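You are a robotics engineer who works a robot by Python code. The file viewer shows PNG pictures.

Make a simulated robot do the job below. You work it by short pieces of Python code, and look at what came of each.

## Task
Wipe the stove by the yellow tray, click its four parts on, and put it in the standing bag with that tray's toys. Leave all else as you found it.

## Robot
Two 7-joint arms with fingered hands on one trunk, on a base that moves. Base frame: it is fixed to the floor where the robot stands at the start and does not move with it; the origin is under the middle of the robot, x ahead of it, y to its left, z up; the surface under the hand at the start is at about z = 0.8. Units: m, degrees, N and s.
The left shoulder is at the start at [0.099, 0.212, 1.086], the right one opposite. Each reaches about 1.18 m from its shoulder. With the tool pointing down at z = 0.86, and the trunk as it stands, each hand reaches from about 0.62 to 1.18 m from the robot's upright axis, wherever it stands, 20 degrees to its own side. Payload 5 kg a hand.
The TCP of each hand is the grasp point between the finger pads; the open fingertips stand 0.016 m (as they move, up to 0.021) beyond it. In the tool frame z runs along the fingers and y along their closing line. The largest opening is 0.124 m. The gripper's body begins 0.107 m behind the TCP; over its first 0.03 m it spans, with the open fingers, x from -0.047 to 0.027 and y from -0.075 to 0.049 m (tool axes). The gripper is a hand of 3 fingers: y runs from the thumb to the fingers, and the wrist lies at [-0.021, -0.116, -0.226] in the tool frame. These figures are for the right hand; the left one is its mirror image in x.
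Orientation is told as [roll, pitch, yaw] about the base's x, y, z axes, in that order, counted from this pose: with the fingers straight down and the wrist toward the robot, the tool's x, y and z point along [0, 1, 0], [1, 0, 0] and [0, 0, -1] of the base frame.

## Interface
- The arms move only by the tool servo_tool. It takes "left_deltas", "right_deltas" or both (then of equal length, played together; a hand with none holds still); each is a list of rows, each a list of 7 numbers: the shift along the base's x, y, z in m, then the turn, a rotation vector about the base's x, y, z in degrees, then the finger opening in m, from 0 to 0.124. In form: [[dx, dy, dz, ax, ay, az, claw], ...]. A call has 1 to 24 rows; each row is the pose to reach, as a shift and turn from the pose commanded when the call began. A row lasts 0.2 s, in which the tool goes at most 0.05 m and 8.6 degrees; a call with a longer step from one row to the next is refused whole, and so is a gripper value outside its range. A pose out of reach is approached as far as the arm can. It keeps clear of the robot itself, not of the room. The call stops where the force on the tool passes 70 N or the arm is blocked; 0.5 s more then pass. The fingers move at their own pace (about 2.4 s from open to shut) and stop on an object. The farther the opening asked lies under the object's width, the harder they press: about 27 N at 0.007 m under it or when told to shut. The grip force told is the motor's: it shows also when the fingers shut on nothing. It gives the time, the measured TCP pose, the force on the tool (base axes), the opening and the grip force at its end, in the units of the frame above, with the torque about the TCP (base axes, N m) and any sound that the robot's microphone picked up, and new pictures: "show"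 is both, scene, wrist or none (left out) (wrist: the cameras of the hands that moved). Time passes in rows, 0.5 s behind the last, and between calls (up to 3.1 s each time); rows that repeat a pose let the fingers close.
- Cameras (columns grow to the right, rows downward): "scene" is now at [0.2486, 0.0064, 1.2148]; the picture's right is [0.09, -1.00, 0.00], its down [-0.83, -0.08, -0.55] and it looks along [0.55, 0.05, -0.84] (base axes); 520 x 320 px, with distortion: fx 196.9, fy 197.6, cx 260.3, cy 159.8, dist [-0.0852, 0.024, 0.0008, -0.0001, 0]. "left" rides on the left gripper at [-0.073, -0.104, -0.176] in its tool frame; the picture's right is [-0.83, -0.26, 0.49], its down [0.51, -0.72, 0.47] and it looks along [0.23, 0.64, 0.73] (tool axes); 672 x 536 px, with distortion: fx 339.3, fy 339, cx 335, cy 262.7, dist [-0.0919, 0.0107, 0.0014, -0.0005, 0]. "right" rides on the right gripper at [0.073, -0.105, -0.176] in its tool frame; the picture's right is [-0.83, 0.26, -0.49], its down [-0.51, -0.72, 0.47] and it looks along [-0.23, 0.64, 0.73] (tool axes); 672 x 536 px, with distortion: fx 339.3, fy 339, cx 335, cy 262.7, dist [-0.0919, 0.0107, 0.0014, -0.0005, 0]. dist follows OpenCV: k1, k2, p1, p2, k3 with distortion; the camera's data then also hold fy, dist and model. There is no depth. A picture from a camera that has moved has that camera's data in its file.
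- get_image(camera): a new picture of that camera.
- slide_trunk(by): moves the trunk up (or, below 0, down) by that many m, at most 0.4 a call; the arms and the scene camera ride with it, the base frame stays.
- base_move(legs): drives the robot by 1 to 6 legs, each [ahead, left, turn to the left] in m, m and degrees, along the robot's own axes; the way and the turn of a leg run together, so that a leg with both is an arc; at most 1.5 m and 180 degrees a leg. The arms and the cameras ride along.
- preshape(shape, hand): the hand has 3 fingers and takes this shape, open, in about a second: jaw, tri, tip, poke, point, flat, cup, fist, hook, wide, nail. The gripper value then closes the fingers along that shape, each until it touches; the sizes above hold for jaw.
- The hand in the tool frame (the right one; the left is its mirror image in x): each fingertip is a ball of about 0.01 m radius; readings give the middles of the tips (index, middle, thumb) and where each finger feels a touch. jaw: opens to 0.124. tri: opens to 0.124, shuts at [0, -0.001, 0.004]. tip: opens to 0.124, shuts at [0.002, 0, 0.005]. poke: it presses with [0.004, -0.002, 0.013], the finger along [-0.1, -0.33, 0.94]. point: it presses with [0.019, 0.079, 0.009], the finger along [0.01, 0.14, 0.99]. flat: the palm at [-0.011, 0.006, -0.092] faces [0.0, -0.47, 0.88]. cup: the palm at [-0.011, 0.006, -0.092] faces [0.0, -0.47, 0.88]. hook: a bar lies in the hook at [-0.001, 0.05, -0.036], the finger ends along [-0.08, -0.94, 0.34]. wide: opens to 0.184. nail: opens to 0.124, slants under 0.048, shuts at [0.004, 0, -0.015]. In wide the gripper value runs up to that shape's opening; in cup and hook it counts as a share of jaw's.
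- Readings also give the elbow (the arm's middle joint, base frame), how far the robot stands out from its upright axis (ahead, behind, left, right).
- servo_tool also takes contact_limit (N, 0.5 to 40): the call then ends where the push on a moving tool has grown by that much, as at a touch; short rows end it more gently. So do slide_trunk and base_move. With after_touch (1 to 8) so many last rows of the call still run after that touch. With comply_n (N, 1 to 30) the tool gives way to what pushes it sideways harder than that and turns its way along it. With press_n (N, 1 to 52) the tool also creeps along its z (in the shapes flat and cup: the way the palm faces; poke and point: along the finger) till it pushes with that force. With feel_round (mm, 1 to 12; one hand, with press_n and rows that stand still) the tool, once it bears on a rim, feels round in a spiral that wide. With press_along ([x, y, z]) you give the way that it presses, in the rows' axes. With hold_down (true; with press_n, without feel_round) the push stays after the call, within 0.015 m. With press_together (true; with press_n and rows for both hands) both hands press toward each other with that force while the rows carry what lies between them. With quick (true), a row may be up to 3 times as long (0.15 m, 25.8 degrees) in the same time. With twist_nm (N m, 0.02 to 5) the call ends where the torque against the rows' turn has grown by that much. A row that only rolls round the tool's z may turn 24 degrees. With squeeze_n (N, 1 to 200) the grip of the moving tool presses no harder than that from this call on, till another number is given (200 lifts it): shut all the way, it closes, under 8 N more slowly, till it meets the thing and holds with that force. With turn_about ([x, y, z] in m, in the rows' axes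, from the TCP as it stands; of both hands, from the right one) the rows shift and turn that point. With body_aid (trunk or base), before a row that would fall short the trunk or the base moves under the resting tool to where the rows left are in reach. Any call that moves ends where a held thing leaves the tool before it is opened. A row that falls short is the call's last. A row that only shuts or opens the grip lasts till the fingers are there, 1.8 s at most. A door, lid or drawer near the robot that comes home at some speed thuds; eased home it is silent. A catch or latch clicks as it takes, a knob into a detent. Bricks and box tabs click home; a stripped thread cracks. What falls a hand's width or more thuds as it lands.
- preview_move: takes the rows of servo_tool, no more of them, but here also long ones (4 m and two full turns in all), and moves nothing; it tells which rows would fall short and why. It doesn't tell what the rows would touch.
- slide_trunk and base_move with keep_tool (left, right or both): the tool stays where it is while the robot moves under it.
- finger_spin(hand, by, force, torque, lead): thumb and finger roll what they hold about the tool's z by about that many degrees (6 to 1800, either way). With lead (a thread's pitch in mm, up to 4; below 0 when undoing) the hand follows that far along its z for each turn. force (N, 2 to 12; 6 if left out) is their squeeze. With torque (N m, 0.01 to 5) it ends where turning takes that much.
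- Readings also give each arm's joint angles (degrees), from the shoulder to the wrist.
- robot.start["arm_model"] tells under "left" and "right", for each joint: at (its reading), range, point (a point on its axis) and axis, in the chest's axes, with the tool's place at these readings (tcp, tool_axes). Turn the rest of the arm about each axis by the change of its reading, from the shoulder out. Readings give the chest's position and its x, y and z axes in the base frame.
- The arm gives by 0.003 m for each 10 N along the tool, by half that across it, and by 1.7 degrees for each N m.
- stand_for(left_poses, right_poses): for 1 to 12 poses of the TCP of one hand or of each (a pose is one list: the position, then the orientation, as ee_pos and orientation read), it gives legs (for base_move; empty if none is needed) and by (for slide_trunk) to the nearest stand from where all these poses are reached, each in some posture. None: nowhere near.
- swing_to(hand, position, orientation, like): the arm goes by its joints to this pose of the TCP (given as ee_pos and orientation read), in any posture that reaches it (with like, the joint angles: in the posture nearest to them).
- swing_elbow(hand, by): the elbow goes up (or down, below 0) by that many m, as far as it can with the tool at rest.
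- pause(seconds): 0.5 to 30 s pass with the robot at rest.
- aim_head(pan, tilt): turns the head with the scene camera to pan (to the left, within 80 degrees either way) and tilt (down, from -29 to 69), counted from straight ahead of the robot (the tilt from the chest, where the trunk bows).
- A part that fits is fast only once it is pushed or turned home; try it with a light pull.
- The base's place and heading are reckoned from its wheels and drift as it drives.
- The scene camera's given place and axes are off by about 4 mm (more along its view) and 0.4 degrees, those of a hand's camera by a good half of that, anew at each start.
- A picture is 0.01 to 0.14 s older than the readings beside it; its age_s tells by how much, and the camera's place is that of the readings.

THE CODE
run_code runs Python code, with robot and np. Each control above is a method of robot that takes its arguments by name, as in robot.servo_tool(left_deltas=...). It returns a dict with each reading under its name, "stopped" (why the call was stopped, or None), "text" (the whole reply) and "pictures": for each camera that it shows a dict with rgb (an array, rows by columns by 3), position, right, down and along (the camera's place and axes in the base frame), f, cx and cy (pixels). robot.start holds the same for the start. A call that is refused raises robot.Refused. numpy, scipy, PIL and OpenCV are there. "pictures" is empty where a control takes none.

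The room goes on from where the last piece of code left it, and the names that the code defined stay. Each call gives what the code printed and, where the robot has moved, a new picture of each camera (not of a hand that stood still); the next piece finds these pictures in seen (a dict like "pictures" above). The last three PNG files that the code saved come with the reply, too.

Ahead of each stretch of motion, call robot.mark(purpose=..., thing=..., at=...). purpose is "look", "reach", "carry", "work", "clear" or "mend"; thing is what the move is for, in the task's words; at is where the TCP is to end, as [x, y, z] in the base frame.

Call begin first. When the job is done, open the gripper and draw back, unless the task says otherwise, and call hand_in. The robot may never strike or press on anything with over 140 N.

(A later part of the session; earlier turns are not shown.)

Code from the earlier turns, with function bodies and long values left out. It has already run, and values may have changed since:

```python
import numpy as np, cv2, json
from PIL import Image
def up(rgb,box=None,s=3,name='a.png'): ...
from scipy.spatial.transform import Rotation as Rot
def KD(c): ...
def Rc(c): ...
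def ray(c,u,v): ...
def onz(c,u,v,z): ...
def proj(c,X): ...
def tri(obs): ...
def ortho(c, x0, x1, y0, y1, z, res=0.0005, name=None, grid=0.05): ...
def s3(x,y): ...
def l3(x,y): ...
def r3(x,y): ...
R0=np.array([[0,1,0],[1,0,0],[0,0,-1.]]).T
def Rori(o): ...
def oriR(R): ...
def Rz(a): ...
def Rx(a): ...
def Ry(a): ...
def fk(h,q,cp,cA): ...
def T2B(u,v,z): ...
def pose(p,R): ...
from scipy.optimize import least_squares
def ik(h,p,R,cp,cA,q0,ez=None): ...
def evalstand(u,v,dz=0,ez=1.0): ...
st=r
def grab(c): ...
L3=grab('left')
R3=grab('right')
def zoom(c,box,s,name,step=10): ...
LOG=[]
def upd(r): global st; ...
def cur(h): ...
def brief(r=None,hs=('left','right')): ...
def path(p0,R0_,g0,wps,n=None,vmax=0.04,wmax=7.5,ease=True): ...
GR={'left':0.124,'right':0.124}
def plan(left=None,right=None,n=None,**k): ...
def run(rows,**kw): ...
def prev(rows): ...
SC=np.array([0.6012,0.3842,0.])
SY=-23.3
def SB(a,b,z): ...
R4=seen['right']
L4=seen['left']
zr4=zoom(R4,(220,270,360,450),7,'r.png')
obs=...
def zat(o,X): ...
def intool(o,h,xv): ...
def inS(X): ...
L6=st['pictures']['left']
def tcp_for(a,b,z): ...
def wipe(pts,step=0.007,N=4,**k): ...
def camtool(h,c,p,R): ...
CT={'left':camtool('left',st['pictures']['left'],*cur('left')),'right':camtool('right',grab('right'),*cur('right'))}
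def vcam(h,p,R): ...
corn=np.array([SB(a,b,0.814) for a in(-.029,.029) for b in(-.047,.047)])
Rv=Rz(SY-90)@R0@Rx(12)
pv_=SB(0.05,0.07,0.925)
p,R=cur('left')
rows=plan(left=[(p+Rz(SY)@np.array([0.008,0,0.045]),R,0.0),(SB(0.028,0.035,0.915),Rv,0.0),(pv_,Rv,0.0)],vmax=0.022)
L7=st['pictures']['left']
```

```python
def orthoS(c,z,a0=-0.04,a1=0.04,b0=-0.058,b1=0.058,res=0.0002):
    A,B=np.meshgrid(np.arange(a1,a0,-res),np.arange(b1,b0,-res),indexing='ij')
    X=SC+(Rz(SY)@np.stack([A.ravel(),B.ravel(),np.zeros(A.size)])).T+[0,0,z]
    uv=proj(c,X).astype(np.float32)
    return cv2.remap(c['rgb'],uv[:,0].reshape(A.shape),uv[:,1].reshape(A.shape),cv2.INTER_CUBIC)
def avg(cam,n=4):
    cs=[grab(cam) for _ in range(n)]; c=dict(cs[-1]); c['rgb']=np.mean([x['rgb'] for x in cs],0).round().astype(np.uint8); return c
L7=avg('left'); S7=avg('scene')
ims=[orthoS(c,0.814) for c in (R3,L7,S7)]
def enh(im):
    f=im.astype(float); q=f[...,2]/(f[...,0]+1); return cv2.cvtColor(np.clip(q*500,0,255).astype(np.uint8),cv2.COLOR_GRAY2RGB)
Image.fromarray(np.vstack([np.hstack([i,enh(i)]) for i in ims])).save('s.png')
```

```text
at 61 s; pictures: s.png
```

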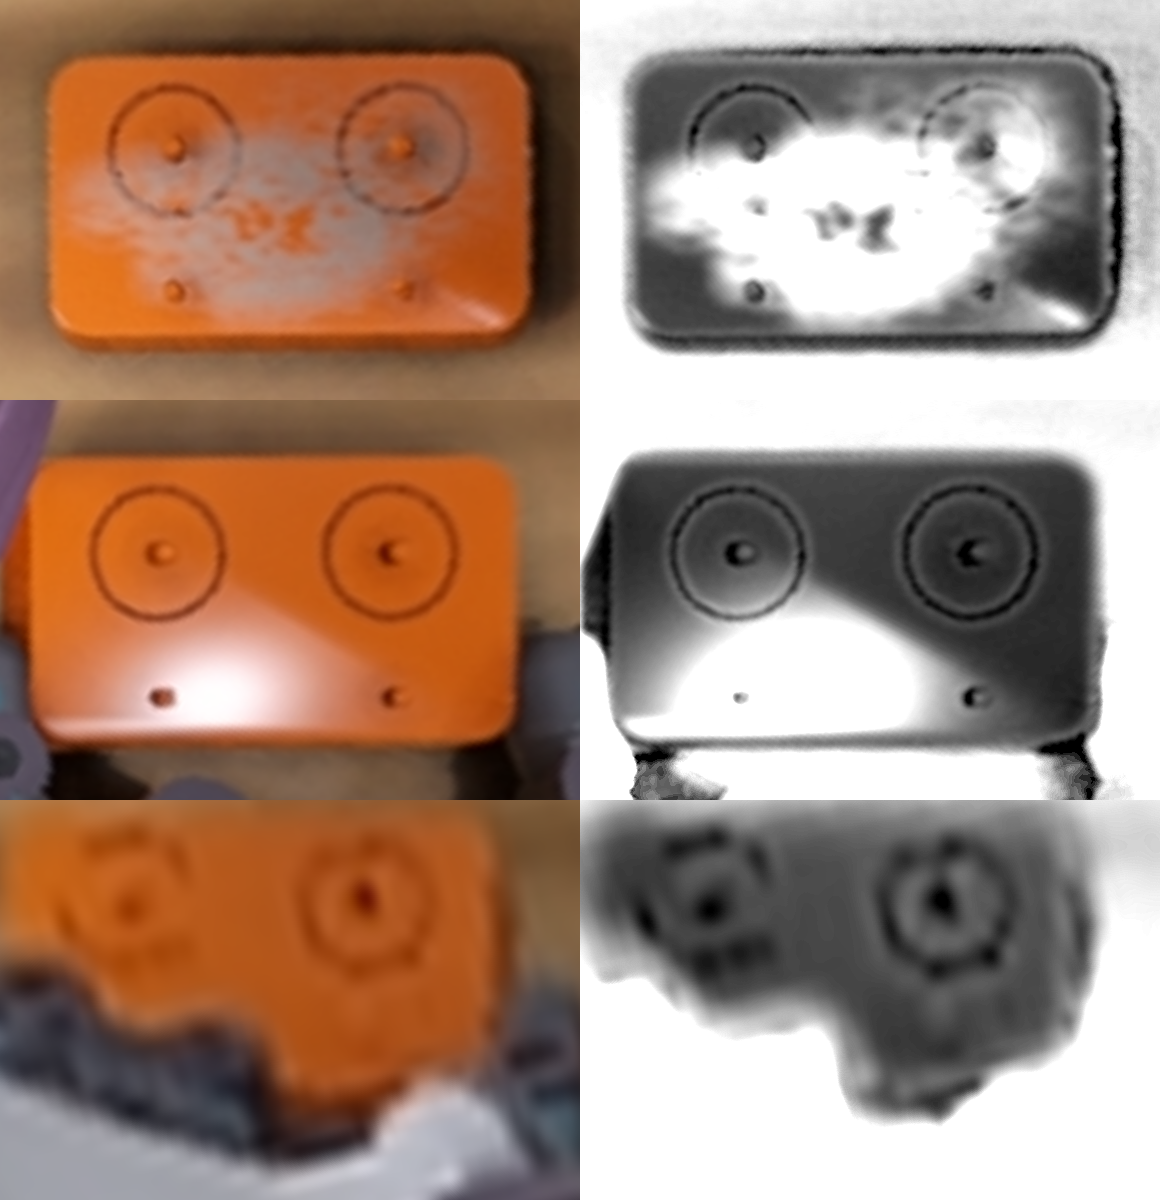

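```python
bh=Rz(SY)@np.array([0,1,0.]); ah=Rz(SY)@np.array([1,0,0.])
C0=np.array([0.6784,0.5657,0])
R1=Rz(SY-90)@R0
robot.mark(purpose="carry", thing="cloth", at=[0.678,0.566,0.819])
rows=plan(left=[(C0-0.065*bh+[0,0,0.905],R1,0.0),(C0-0.05*bh+[0,0,0.868],R1,0.0),(C0-0.025*bh+[0,0,0.84],R1,0.0),(C0+0.002*bh+[0,0,0.8195],R1,0.0)],vmax=0.018)
r=run(rows,show='both'); brief(hs=('left',))
zoom(st['pictures']['left'],(230,180,520,520),3,'l.png');
zoom(st['pictures']['scene'],(140,80,300,200),7,'s.png');
```

```text
t 64.3 stopped: None
  left [0.6763, 0.5669, 0.8213] [0.4, 0.2, -113.2] F [0.6, 0.5, 0.0] T [0.03, 0.02, -0.01] op 0.0 g 27.1 elb [0.4449, 0.9787, 1.1477]
  * right_touch : [[0.0009, 0.051, 0.0038], None, [-0.0003, -0.0485, 0.0043]]
  * left joints allow a turn about the tool's z of : [120.0, -210.0]
at 64 s; pictures: scene, left, l.png, s.png
```

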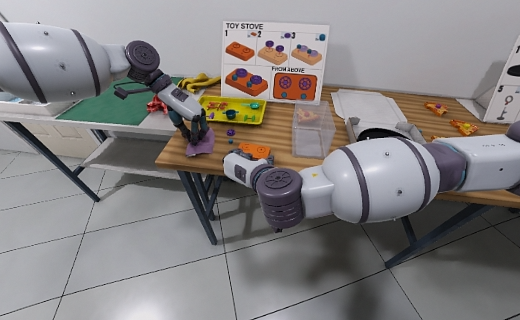

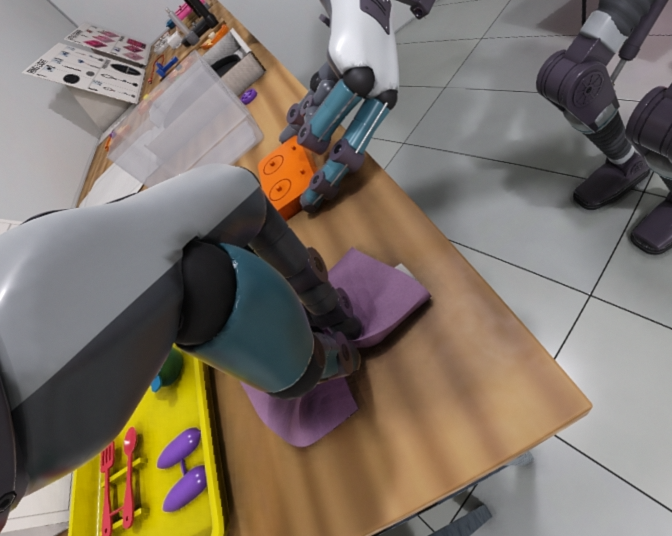

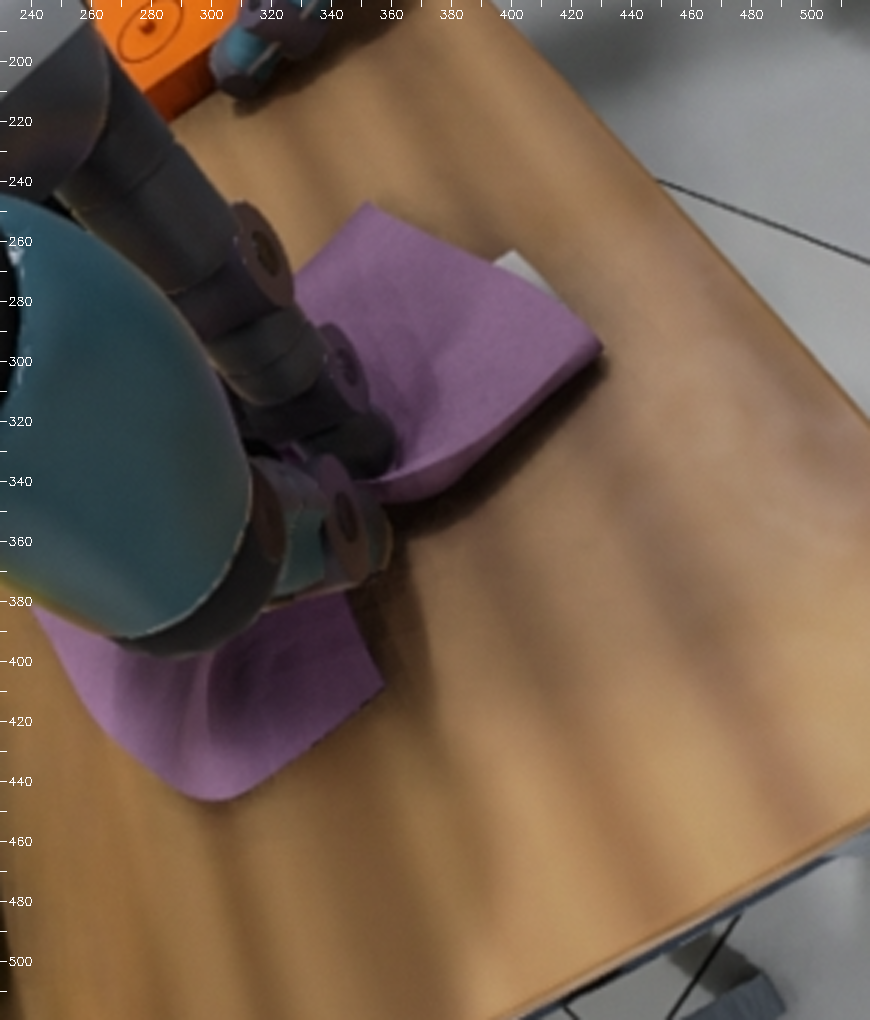

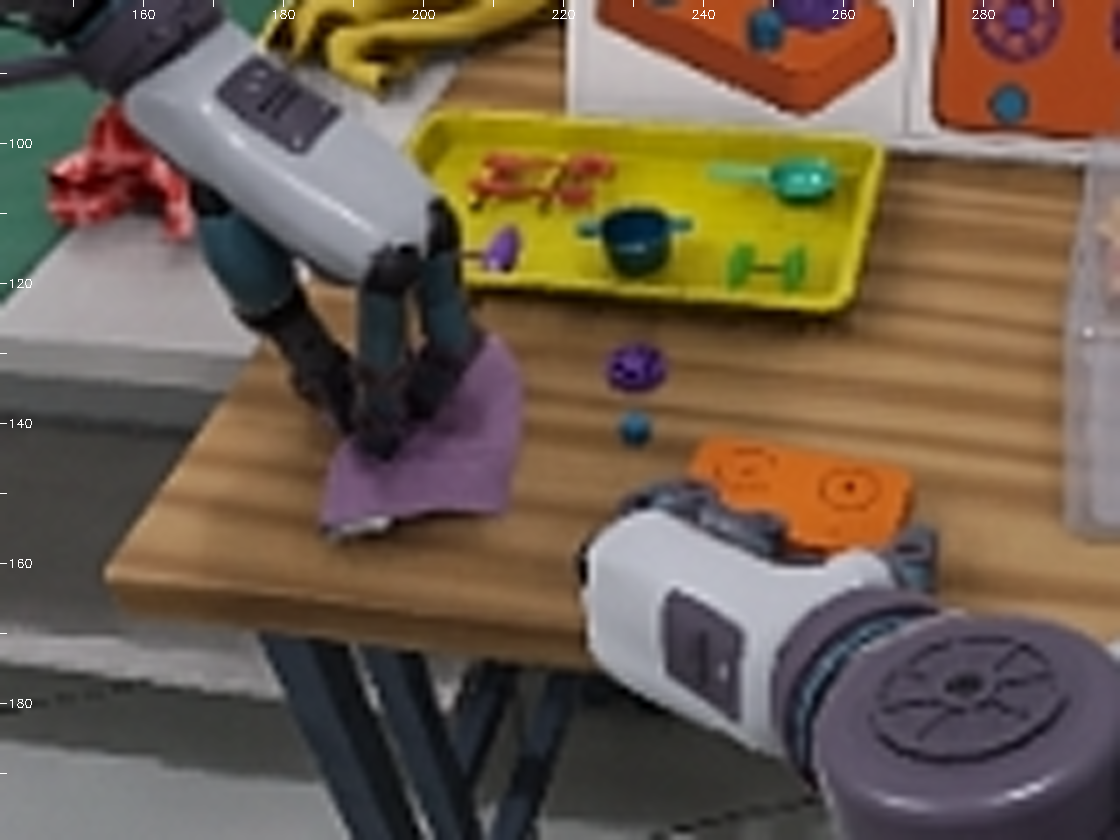

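```python
p,R=cur('left')
robot.mark(purpose="clear", thing="cloth", at=[0.70,0.52,0.875])
q=p+0.008*bh+[0,0,-0.001]
rows=path(p,R,0.0,[(q,R,0.07)],n=1)*1
for i in range(3): rows.append(list(rows[0]))
rows2=path(q,R,0.07,[(q+[0,0,0.03],R,0.075),(np.array([0.705,0.515,0.872]),R,0.075)],vmax=0.02)
for x in rows2: rows.append(list(np.array(x)+np.r_[q-p,0,0,0,0]))
r=run({'left_deltas':[[float(v) for v in x] for x in rows]}); 
robot.mark(purpose="reach", thing="burner", at=[0.715,0.45,0.81])
upd(robot.preshape(shape='nail',hand='left')); brief(hs=('left',)); print(st['left_fingertips']); GR['left']=st['left_opening']
L8=grab('left'); zoom(L8,(230,180,560,536),3,'l.png');
zoom(grab('scene'),(140,80,300,200),7,'s.png');
```

```text
t 68.0 stopped: None
  left [0.7062, 0.5149, 0.8704] [0.5, 0.3, -113.2] F [-0.4, 0.2, -0.1] T [0.02, -0.02, -0.04] op 0.1143 g 0.1 elb [0.4757, 0.9373, 1.1608]
  * right_touch : [[0.0016, 0.0511, 0.0046], None, [0.0, -0.0483, 0.0042]]
[[-0.0004, 0.0681, 0.0034], [0.0126, -0.0044, -0.0523], [0.0008, -0.0719, 0.0021]]
at 71 s; pictures: scene, left, l.png, s.png
```

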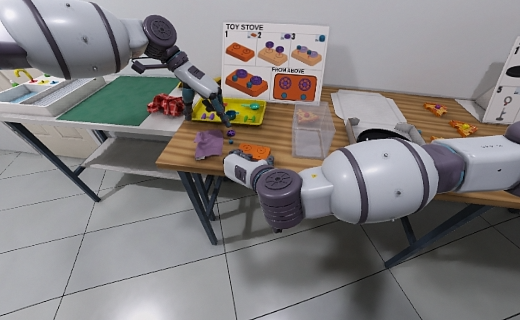

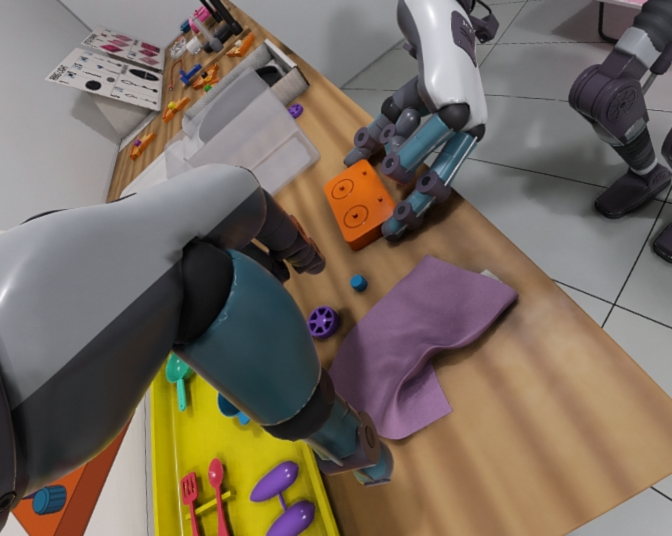

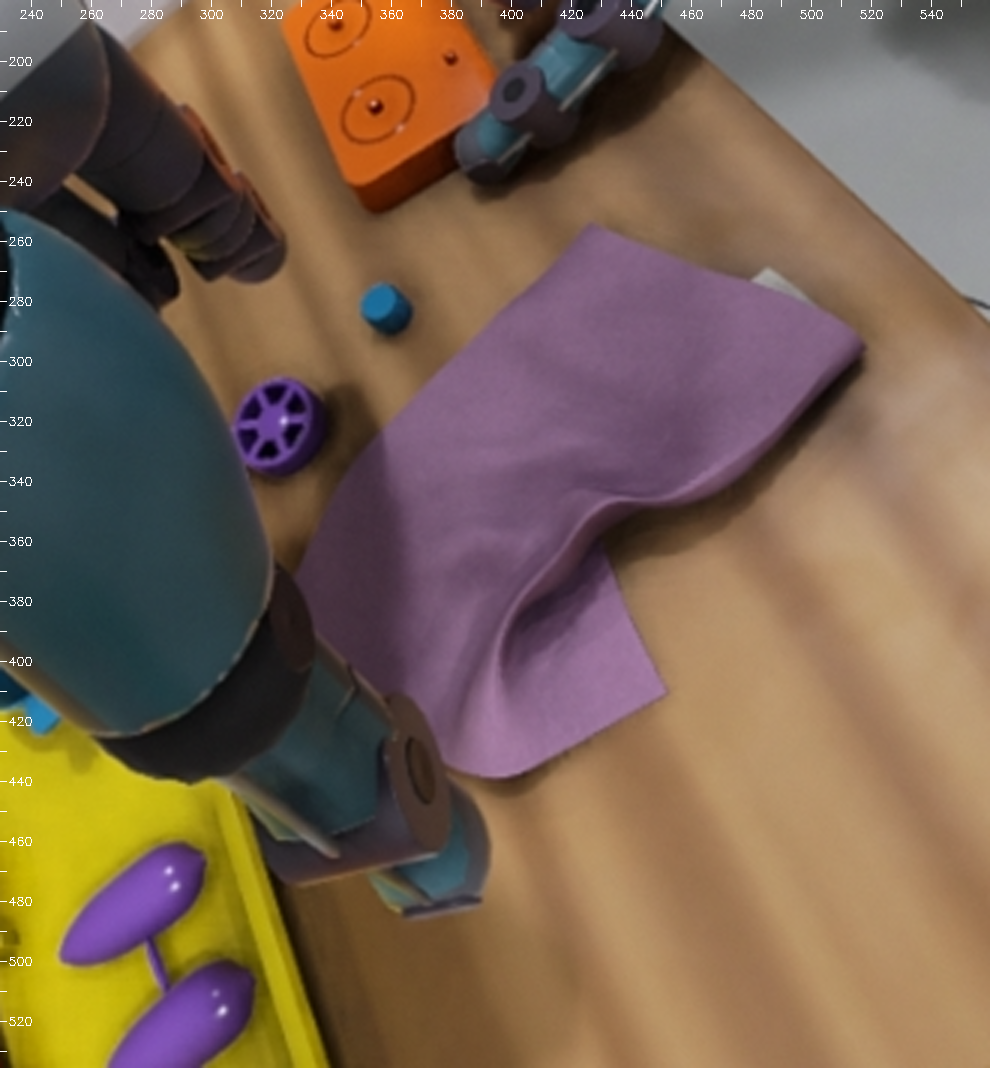

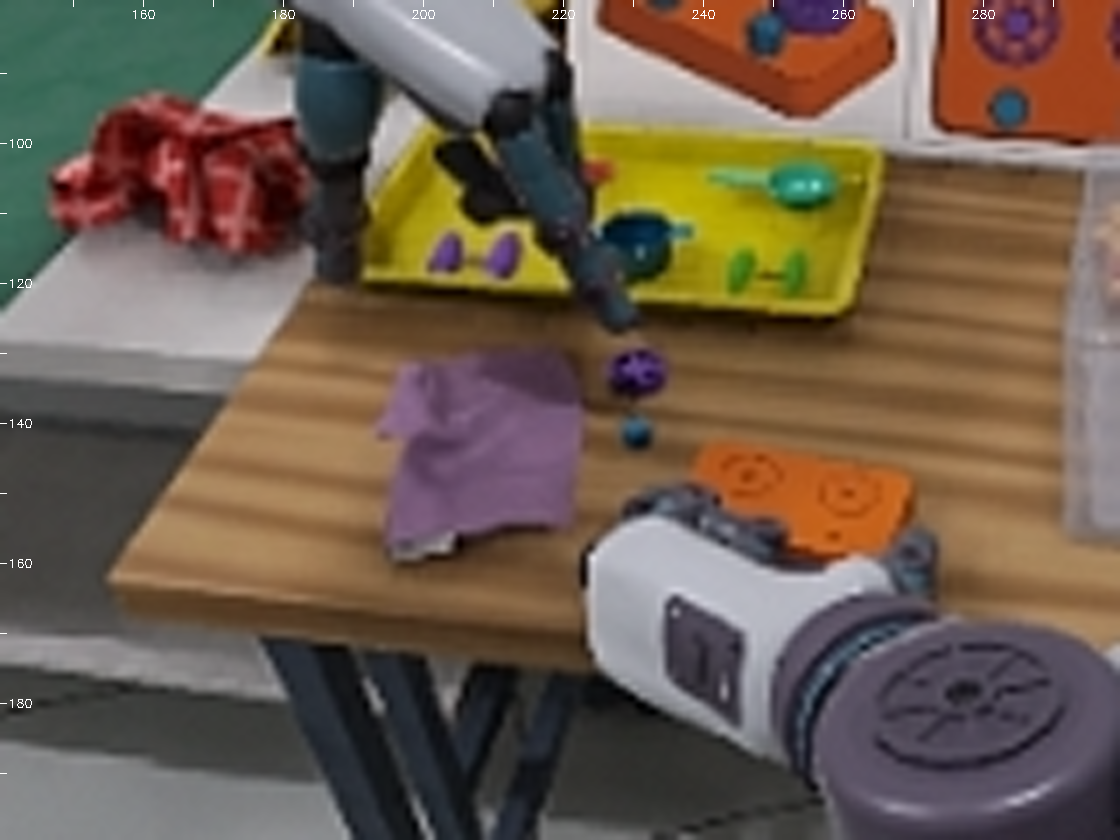

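```python
def blob(c,X,kind,rad):
    u,v=proj(c,X)[0]; d=np.linalg.norm(np.array(c['position'])-X); rp=int(rad*c['f']/d*1.8)+4
    x0,y0=int(u)-rp,int(v)-rp
    if x0<0 or y0<0 or x0+2*rp>=c['rgb'].shape[1] or y0+2*rp>=c['rgb'].shape[0]: return None
    s=6; im=cv2.resize(c['rgb'][y0:y0+2*rp,x0:x0+2*rp],None,fx=s,fy=s,interpolation=cv2.INTER_CUBIC).astype(float)
    R_,G_,B_=im[...,0],im[...,1],im[...,2]
    if kind=='knob': m=(B_-R_)/(B_+R_+10)>0.08
    else: m=((B_-G_)/(B_+G_+10)>0.17)
    n,lab,stt,cen=cv2.connectedComponentsWithStats(m.astype(np.uint8))
    if n<2: return None
    k=1+np.argmax(stt[1:,4]); cnt=cv2.convexHull(cv2.findNonZero((lab==k).astype(np.uint8))); mo=cv2.moments(cnt)
    vis=im.clip(0,255).astype(np.uint8).copy(); cv2.polylines(vis,[cnt],True,(255,255,0),1)
    hull=(cnt[:,0,:]+.5)/s-.5+[x0,y0]
    return (c,x0+(mo['m10']/mo['m00']+.5)/s-.5,y0+(mo['m01']/mo['m00']+.5)/s-.5),cv2.resize(vis,(160,160)),hull
def ring(c,X,r=0.0131):
    X=np.array(X,float).copy(); g=c['rgb'].astype(np.float32)[...,0]
    th=np.linspace(0,2*np.pi,72,endpoint=False); e=np.stack([np.cos(th),np.sin(th),0*th],1)
    def samp(P_):
        uv=proj(c,P_).astype(np.float32); return cv2.remap(g,uv[:,0].reshape(-1,1),uv[:,1].reshape(-1,1),cv2.INTER_CUBIC)[:,0]
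    def sc(dx,dy): 
        Y=X+[dx,dy,0]; return np.clip((samp(Y+e*(r+.0016))+samp(Y+e*(r-.0016)))/2-samp(Y+e*r),-30,60).mean()
    b=(0,0)
    for stp,n in((.0005,10),(.0001,5)):
        b=max([(b[0]+i*stp,b[1]+j*stp) for i in range(-n,n+1) for j in range(-n,n+1)],key=lambda q:sc(*q))
    Y=X+[b[0],b[1],0]; return Y,(c,*proj(c,Y)[0]),sc(*b)
Lw=[x['pictures']['left'] for x in LOG if 'left' in x['pictures']]
print(len(Lw))
LV={'L3':L3,'L7':L7,'L8':L8}
for i,c in enumerate(Lw): LV['W%d'%i]=c
tiles=[];OB={'knob1':{},'burner1':{},'BL':{},'BR':{}}
for n,c in list(LV.items())+[('R3',R3),('R4',R4)]:
    row=[]
    for f,X,kind,rad in(('knob1',np.array([.668,.4525,.805]),'knob',.009),('burner1',np.array([.7145,.45,.803]),'b',.016)):
        b=blob(c,X,kind,rad)
        t=np.zeros((160,160,3),np.uint8) if b is None else b[1]
        if b: OB[f][n]=b[0]
        cv2.putText(t,n,(2,14),0,.5,(255,255,255),1); row.append(t)
    tiles.append(np.vstack(row))
while len(tiles)%8: tiles.append(tiles[0]*0)
Image.fromarray(np.vstack([np.hstack(tiles[i:i+8]) for i in range(0,len(tiles),8)])).save('s.png')
ortho(L8,0.58,0.80,0.38,0.64,0.801,0.00025,'l.png',0.02);
```

```text
10
at 71 s; pictures: s.png, l.png
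```

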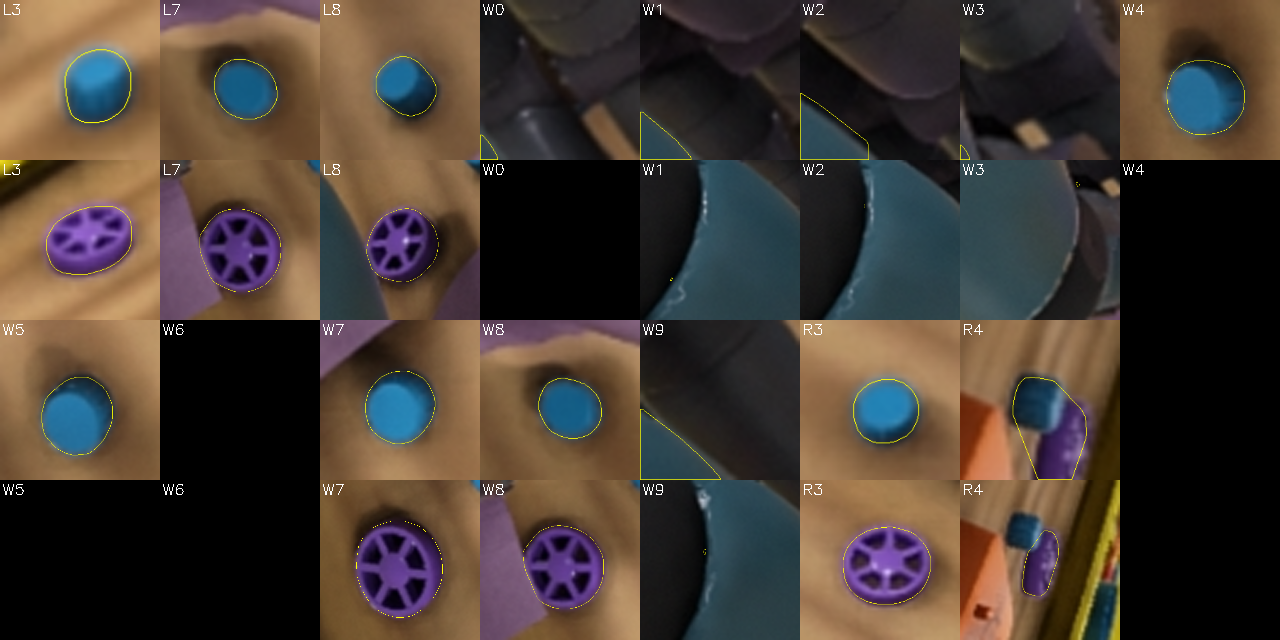

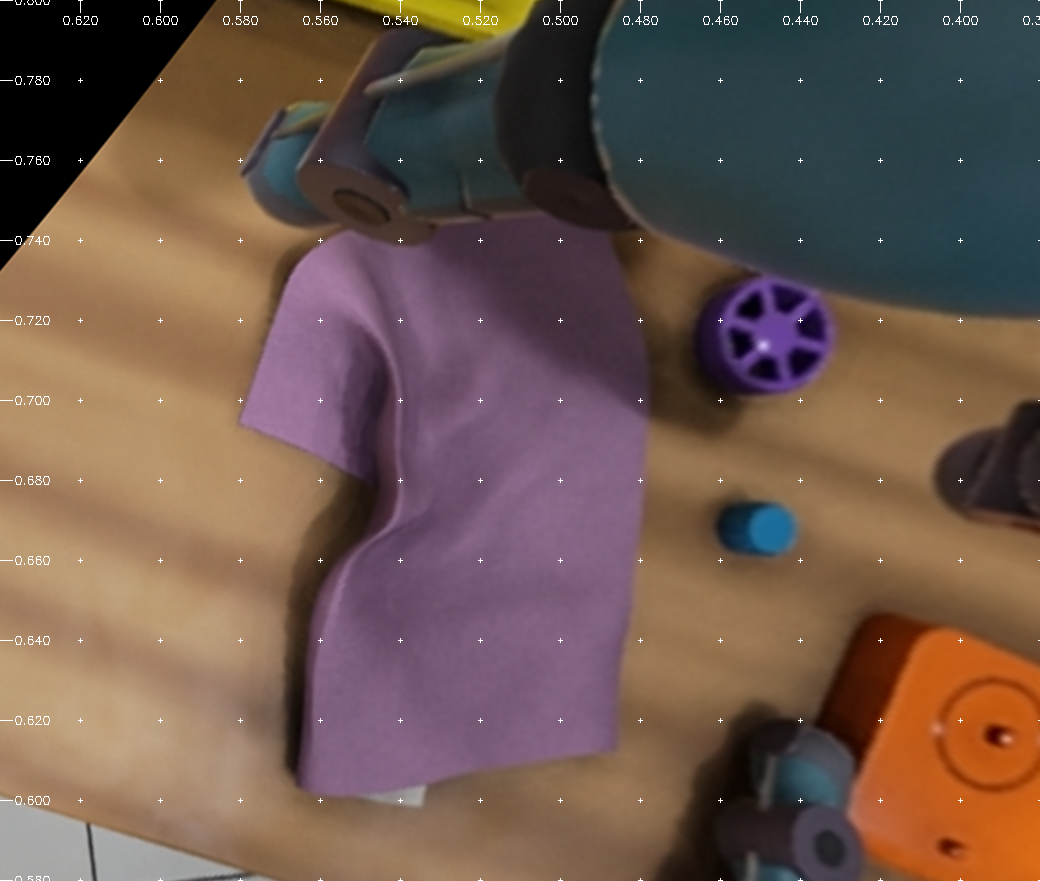

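```python
OBS={'knob1':[OB['knob1'][n]+('l' if n[0]!='R' else 'r',) for n in('L3','L7','L8','W4','W5','W7','W8','R3')],
 'burner1':[OB['burner1'][n]+('l' if n[0]!='R' else 'r',) for n in('L3','L7','L8','W7','W8','R3','R4')]}
OBS['knob1'].append(zr4(659,187)+('r',))
for f,X in(('BL',SB(.0096,.023,.8135)),('BR',SB(.0096,-.023,.8135))):
    OBS[f]=[];OBS[f+'0']=[]
    for n in ('L7','L8','W1','W3','W6','W8','W9'):
        if f=='BR' and n=='W6': continue
        Y,o,s=ring(LV[n],X); print(f,n,inS(Y),round(s,1))
        if s>8 and n in('L7','L8','W6','W8','W9'): OBS[f].append(o+('l',))
    for n,c in(('L3',L3),('R3',R3),('L4',L4)):
        Y,o,s=ring(c,X); print(f,n,inS(Y),round(s,1))
        if s>6: OBS[f+'0'].append(o+(n[0].lower(),))
for n in obs: OBS[n]=[o+('r' if (o[0] is R3 or o[0] is R4) else 'l',) for o in obs[n]]
def corr(c,x):
    d=dict(c); A=Rc(c); d['position']=np.array(c['position'])+A@x[:3]; B=A@Rot.from_rotvec(x[3:]).as_matrix(); d['right'],d['down'],d['along']=B.T; return d
def BA(OBS,pr=True):
    names=[n for n in OBS if len(OBS[n])>=2]; X0=np.array([tri([o[:3] for o in OBS[n]])[0] for n in names])
    def f(v):
        cal={'l':v[:6],'r':v[6:12]}; X=v[12:].reshape(-1,3); e=[]
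        for n,x in zip(names,X):
            for c,u,w,h in OBS[n]: e+=list((proj(corr(c,cal[h]),x)[0]-[u,w])/0.7)
        for h in 'lr': e+=list(cal[h][:3]/0.0022)+list(cal[h][3:]/np.radians(.25))
        return np.array(e)
    s=least_squares(f,np.r_[np.zeros(12),X0.ravel()],x_scale=0.001,loss='soft_l1')
    cal={'l':s.x[:6],'r':s.x[6:12]}; X=dict(zip(names,s.x[12:].reshape(-1,3)))
    if pr:
        for h in 'lr': print(h,cal[h][:3]*1000,np.degrees(cal[h][3:]))
        for n in names: print(n,X[n],[tuple(np.round(proj(corr(c,cal[h]),X[n])[0]-[u,w],1).tolist()) for c,u,w,h in OBS[n]])
    return cal,X
CAL,XX=BA(OBS)
```

```text
BL L7 [0.0093 0.0264 0.8135] 47.3
BL L8 [0.009  0.0256 0.8135] 27.1
BL W1 [0.0107 0.0234 0.8135] 11.4
BL W3 [0.012  0.025  0.8135] 14.3
BL W6 [0.0108 0.0259 0.8135] 52.4
BL W8 [0.0088 0.0267 0.8135] 46.5
BL W9 [0.0111 0.0239 0.8135] 27.5
BL L3 [0.0104 0.0205 0.8135] 17.0
BL R3 [0.0098 0.0232 0.8135] 25.6
BL L4 [0.0113 0.0232 0.8135] 8.8
BR L7 [ 0.0096 -0.0203  0.8135] 35.6
BR L8 [ 0.0091 -0.0207  0.8135] 29.4
BR W1 [ 0.0108 -0.023   0.8135] 11.1
BR W3 [ 0.0127 -0.0223  0.8135] 19.5
BR W8 [ 0.009  -0.0198  0.8135] 33.9
BR W9 [ 0.0112 -0.0226  0.8135] 24.5
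BR L3 [ 0.0108 -0.0258  0.8135] 16.0
BR R3 [ 0.0104 -0.0226  0.8135] 22.8
BR L4 [ 0.0116 -0.0234  0.8135] 13.9
l [2.4667 0.6667 4.3364] [ 0.0586 -0.2412 -0.0352]
r [-1.0437 -0.161  -0.6587] [0.0439 0.0455 0.0317]
knob1 [0.6679 0.4528 0.8023] [(0.3, 0.0), (0.1, 0.1), (-0.3, 0.6), (-0.4, -0.4), (1.6, -1.6), (0.2, 1.3), (-0.5, 0.4), (0.1, 0.2), (0.6, 0.0)]
burner1 [0.7151 0.4502 0.8007] [(0.3, 0.2), (0.4, -0.4), (-0.3, 0.1), (-0.0, 0.3), (-0.4, 0.1), (0.2, 0.1), (-0.0, -0.3)]
BL [0.6198 0.4036 0.8114] [(-0.3, -0.4), (-0.3, 0.3), (0.4, 0.4), (-1.0, -0.3), (1.2, -0.1)]
BL0 [0.6202 0.4026 0.8126] [(-0.1, 0.0), (0.2, -0.3), (0.3, -0.2)]
BR [0.602  0.3625 0.8127] [(0.3, 0.2), (-0.4, 0.0), (-0.5, 0.1), (0.7, -0.4)]
BR0 [0.6024 0.3603 0.8126] [(-0.0, -0.1), (0.1, -0.2), (0.4, -0.1)]
pegBL [0.6202 0.4027 0.816 ] [(-0.1, -0.2), (0.2, -0.1), (-0.1, 0.0)]
pegBR [0.6024 0.3605 0.8156] [(-0.1, 0.2), (-0.3, 0.0), (-0.0, 0.1), (-0.0, -0.1)]
pegKL [0.5939 0.4139 0.8161] [(-0.1, 0.3), (-0.2, -0.6), (-0.2, -0.1), (-0.1, 0.1)]
pegKR [0.5758 0.3716 0.8158] [(-0.2, -0.1), (-0.1, 0.3), (-0.1, 0.2), (-0.2, -0.3)]
at 71 s; pictures: none, as the robot has not moved
```

```python
Rm=Rz(-150)@R0@Rx(1.2)
a0=np.array([0.677,0.543,0.822])
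robot.mark(purpose="mend", thing="cloth", at=[0.6885,0.578,0.816])
rows=plan(left=[(a0+[0.005,-0.005,0.02],Rm,0.06),(a0,Rm,0.06)],vmax=0.02); prev(rows)
r=run(rows); brief(hs=('left',)); print(st['left_fingertips'])
r=run({'left_deltas':[[0,0,0,0,0,0,0.06]]*6},press_n=3,press_along=[0,0,-1],show='wrist'); brief(hs=('left',))
zoom(st['pictures']['left'],(230,180,560,536),3,'l.png');
```

```text
8 rows: every row is in reach
left fingertips at the last pose, as now bent (base frame): [[0.621, 0.51, 0.816], [0.687, 0.533, 0.878], [0.741, 0.579, 0.822]]
t 74.2 stopped: None
  left [0.6778, 0.5427, 0.8213] [0.0, 1.2, -150.0] F [-0.4, 1.0, 0.4] T [0.01, 0.01, 0.02] op 0.0601 g 0.0 elb [0.4965, 0.9016, 1.1435]
  * right_touch : [[0.0011, 0.0505, 0.0037], None, [0.0001, -0.0491, 0.0035]]
  * left joints allow a turn about the tool's z of : [90.0, -240.0]
[[-0.0019, 0.0406, -0.0058], [0.0127, -0.0038, -0.0568], [-0.0012, -0.041, -0.0057]]
t 75.6 stopped: None
  left [0.6776, 0.5426, 0.8158] [-0.1, 1.2, -150.0] F [0.5, 0.1, -0.3] T [0.01, 0.0, 0.01] op 0.0601 g 0.1 elb [0.4948, 0.902, 1.1402]
  * left_mean force : [0.22, 0.08, -0.15]
  * right_mean force : [-0.01, 0.05, 0.53]
  * right_touch : [[0.0005, 0.0506, 0.0038], None, [-0.0002, -0.0488, 0.0041]]
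  * left joints allow a turn about the tool's z of : [90.0, -240.0]
at 76 s; pictures: scene, left, l.png
```

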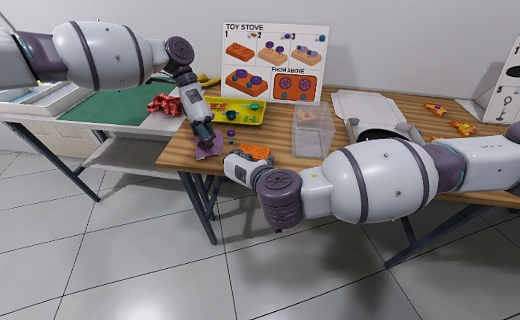

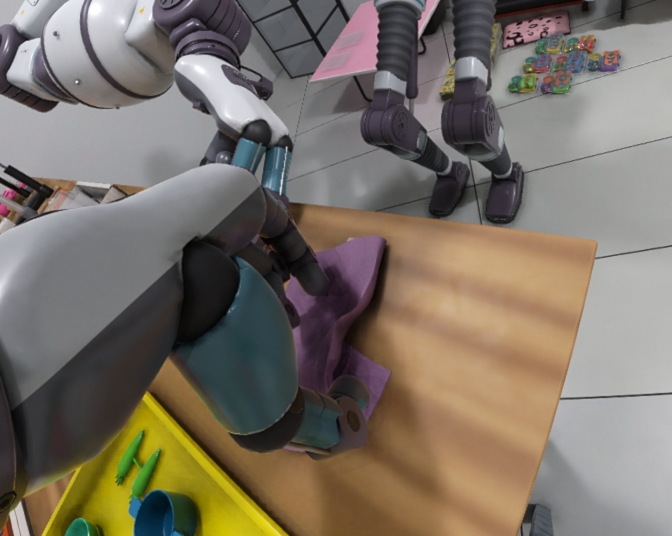

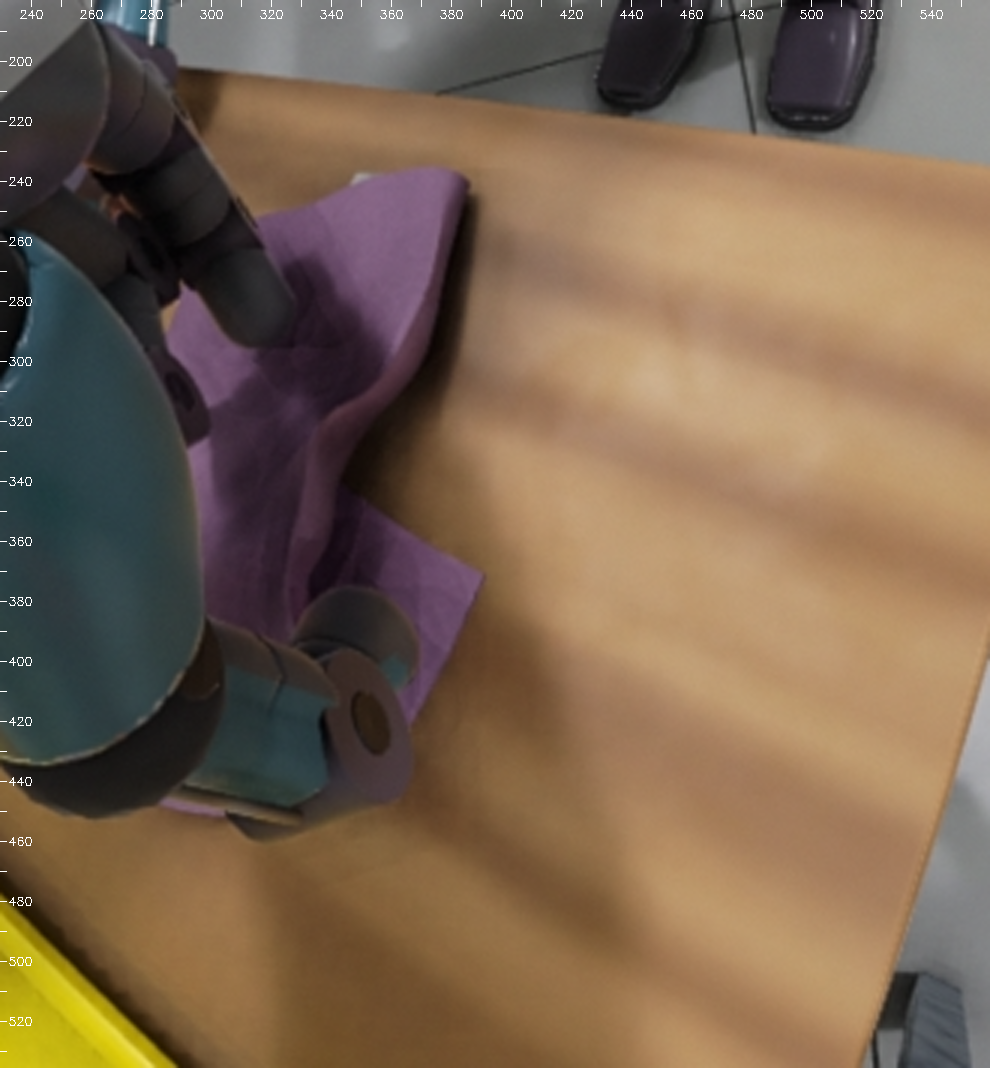

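```python
r=run({'left_deltas':[[0,0,-0.004*i,0,0,0,0.06] for i in(1,2,3)]},contact_limit=2.5); brief(hs=('left',))
d=np.array([0.008,0.034,0])
rows=[[0,0,0,0,0,0,0.06]]*2+[[float(d[0]*t),float(d[1]*t),0,0,0,0,0.06+0.008*t] for t in(.12,.3,.5,.7,.88,1)]
r=run({'left_deltas':rows},press_n=3.5,press_along=[0,0,-1],show='wrist'); brief(hs=('left',)); print(st['left_fingertips'])
zoom(st['pictures']['left'],(230,180,560,536),3,'l.png');
zoom(grab('scene'),(140,80,300,200),7,'s.png');
```

```text
t 76.9 stopped: stopped in row 3 (left hand): the force on the tool changed by as much as was asked; the commanded pose now lies on the row's line, as far along as the tool got
  left [0.677, 0.5436, 0.8061] [-0.1, 1.1, -150.0] F [0.6, -0.3, 1.4] T [-0.02, 0.03, -0.04] op 0.0601 g 0.1 elb [0.4974, 0.903, 1.138]
  * left_touch : [[-0.0051, 0.0386, 0.0073], None, None]
  * right_touch : [[0.0013, 0.0515, 0.0039], None, [-0.0004, -0.0482, 0.0043]]
  * left joints allow a turn about the tool's z of : [90.0, -240.0]
  * stopped in row 3 (left hand) : the force on the tool changed by as much as was asked; the commanded pose now lies on the row's line, as far along as the tool got
t 79.0 stopped: None
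  left [0.6856, 0.5759, 0.8158] [0.1, 0.3, -149.7] F [-2.2, -1.8, 7.2] T [-0.19, 0.37, 0.06] op 0.07 g 0.0 elb [0.4906, 0.9184, 1.1384]
  * left_touch : [[-0.0034, 0.0493, 0.0143], None, None]
  * right_touch : [[0.0009, 0.0508, 0.0039], None, [0.0006, -0.0488, 0.0036]]
  * left joints allow a turn about the tool's z of : [90.0, -250.0]
[[-0.0008, 0.046, 0.0036], [0.0127, -0.0038, -0.0568], [-0.0005, -0.0439, 0.0003]]
at 79 s; pictures: scene, left, l.png, s.png
```

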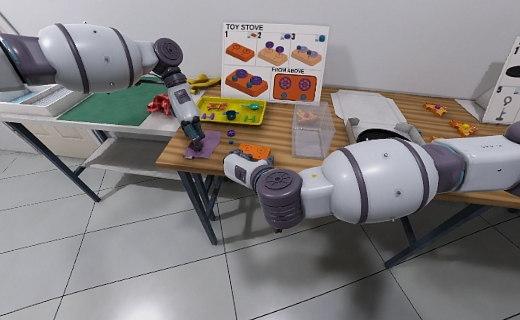

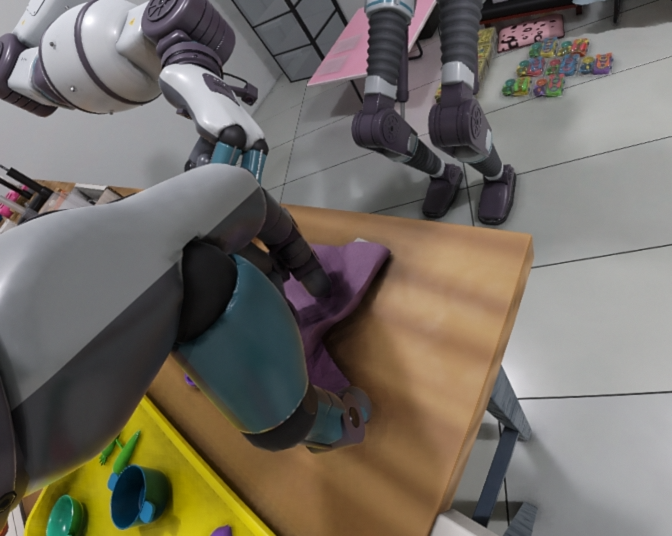

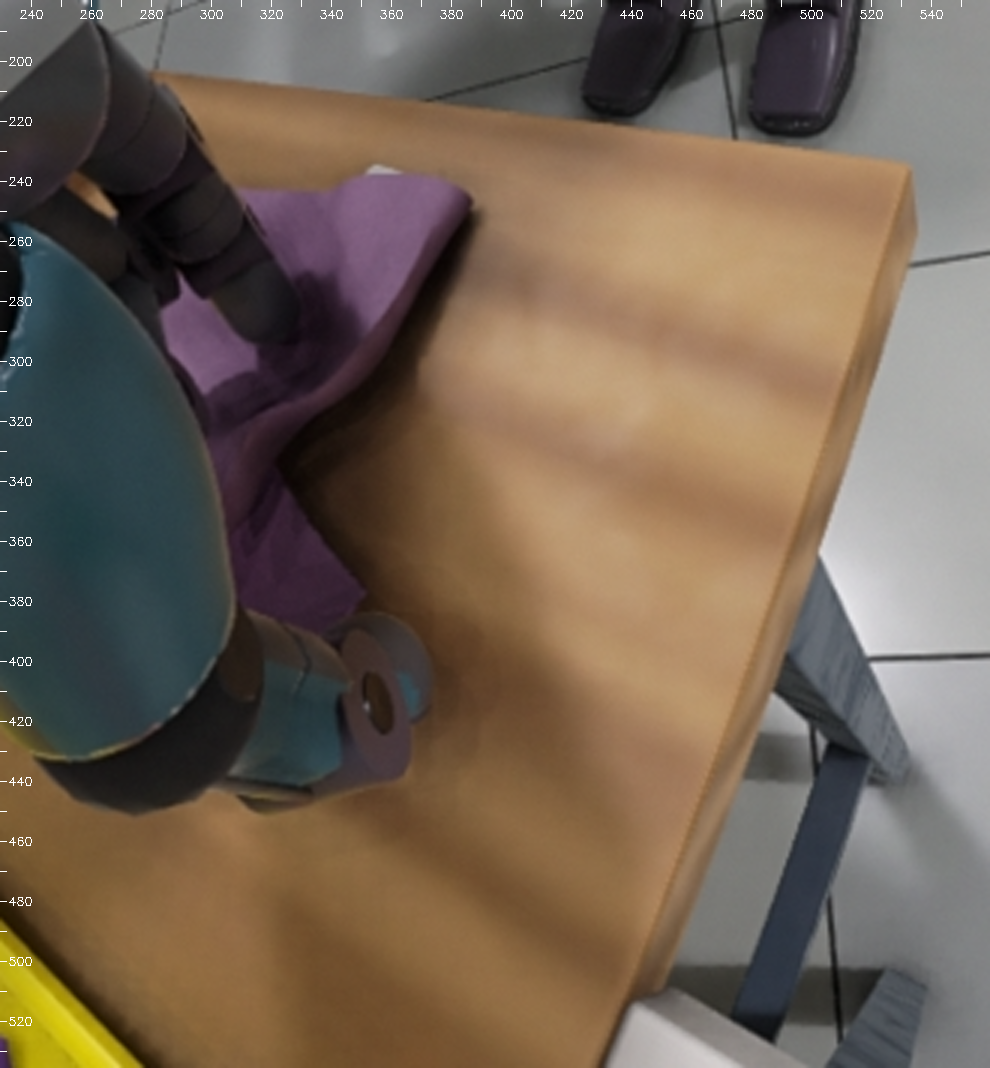

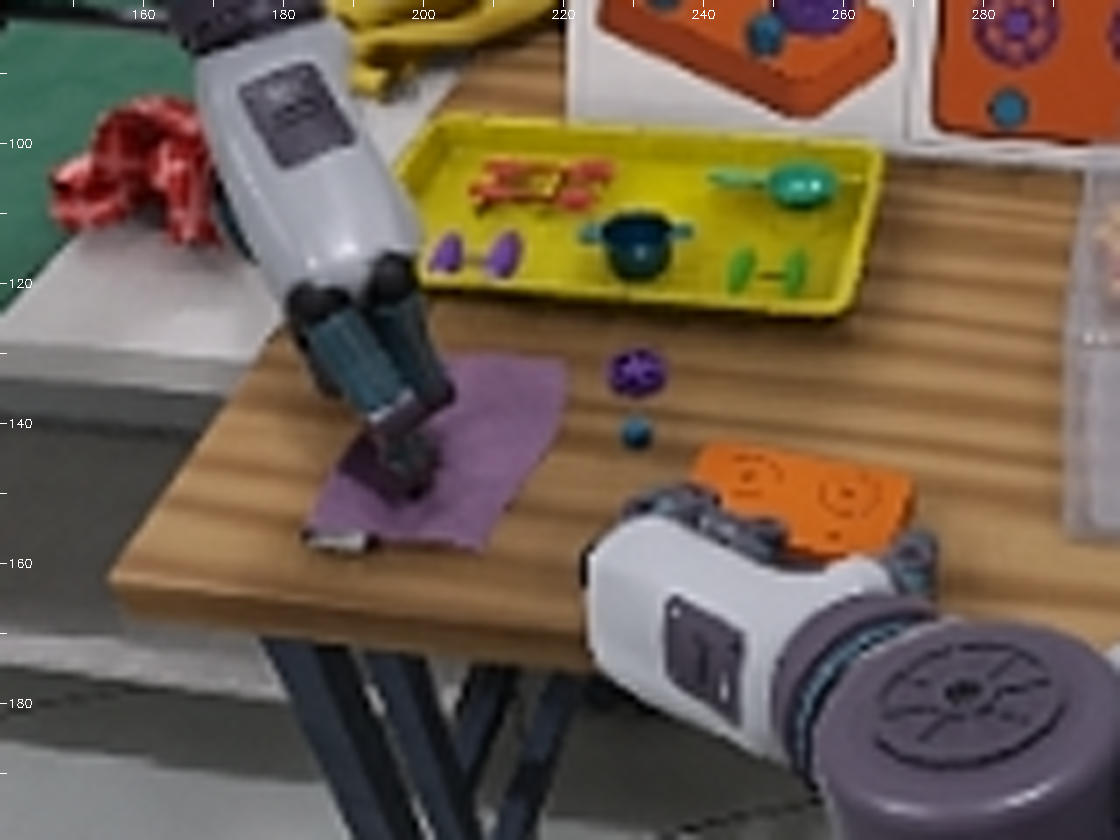

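```python
p,R=cur('left')
Rb=Rz(-150)@R0
B1=np.array([0.7151,0.4502,0.])
robot.mark(purpose="reach", thing="burner", at=[0.7151,0.4502,0.803])
rows=plan(left=[(p+[0,0,0.025],R,0.068),(np.array([0.705,0.49,0.845]),Rb,0.05),(B1+[0,0,0.822],Rb,0.04)],vmax=0.022)
r=run(rows,show='both'); brief(hs=('left',)); print(st['left_fingertips'])
L9=st['pictures']['left']
zoom(L9,(270,250,430,430),6,'l.png');
zoom(st['pictures']['scene'],(140,80,300,200),7,'s.png');
```

```text
t 81.8 stopped: None
  left [0.7162, 0.4523, 0.8163] [-0.5, 1.0, -150.4] F [0.5, 0.5, 0.5] T [0.0, -0.01, -0.03] op 0.0411 g 0.1 elb [0.5353, 0.8096, 1.1397]
  * right_touch : [[0.0007, 0.0507, 0.0043], None, [-0.0001, -0.0496, 0.0038]]
  * left joints allow a turn about the tool's z of : [20.0, -90.0]
[[-0.0038, 0.0295, -0.0149], [0.0127, -0.0038, -0.0568], [-0.0029, -0.0306, -0.0153]]
at 82 s; pictures: scene, left, l.png, s.png
```

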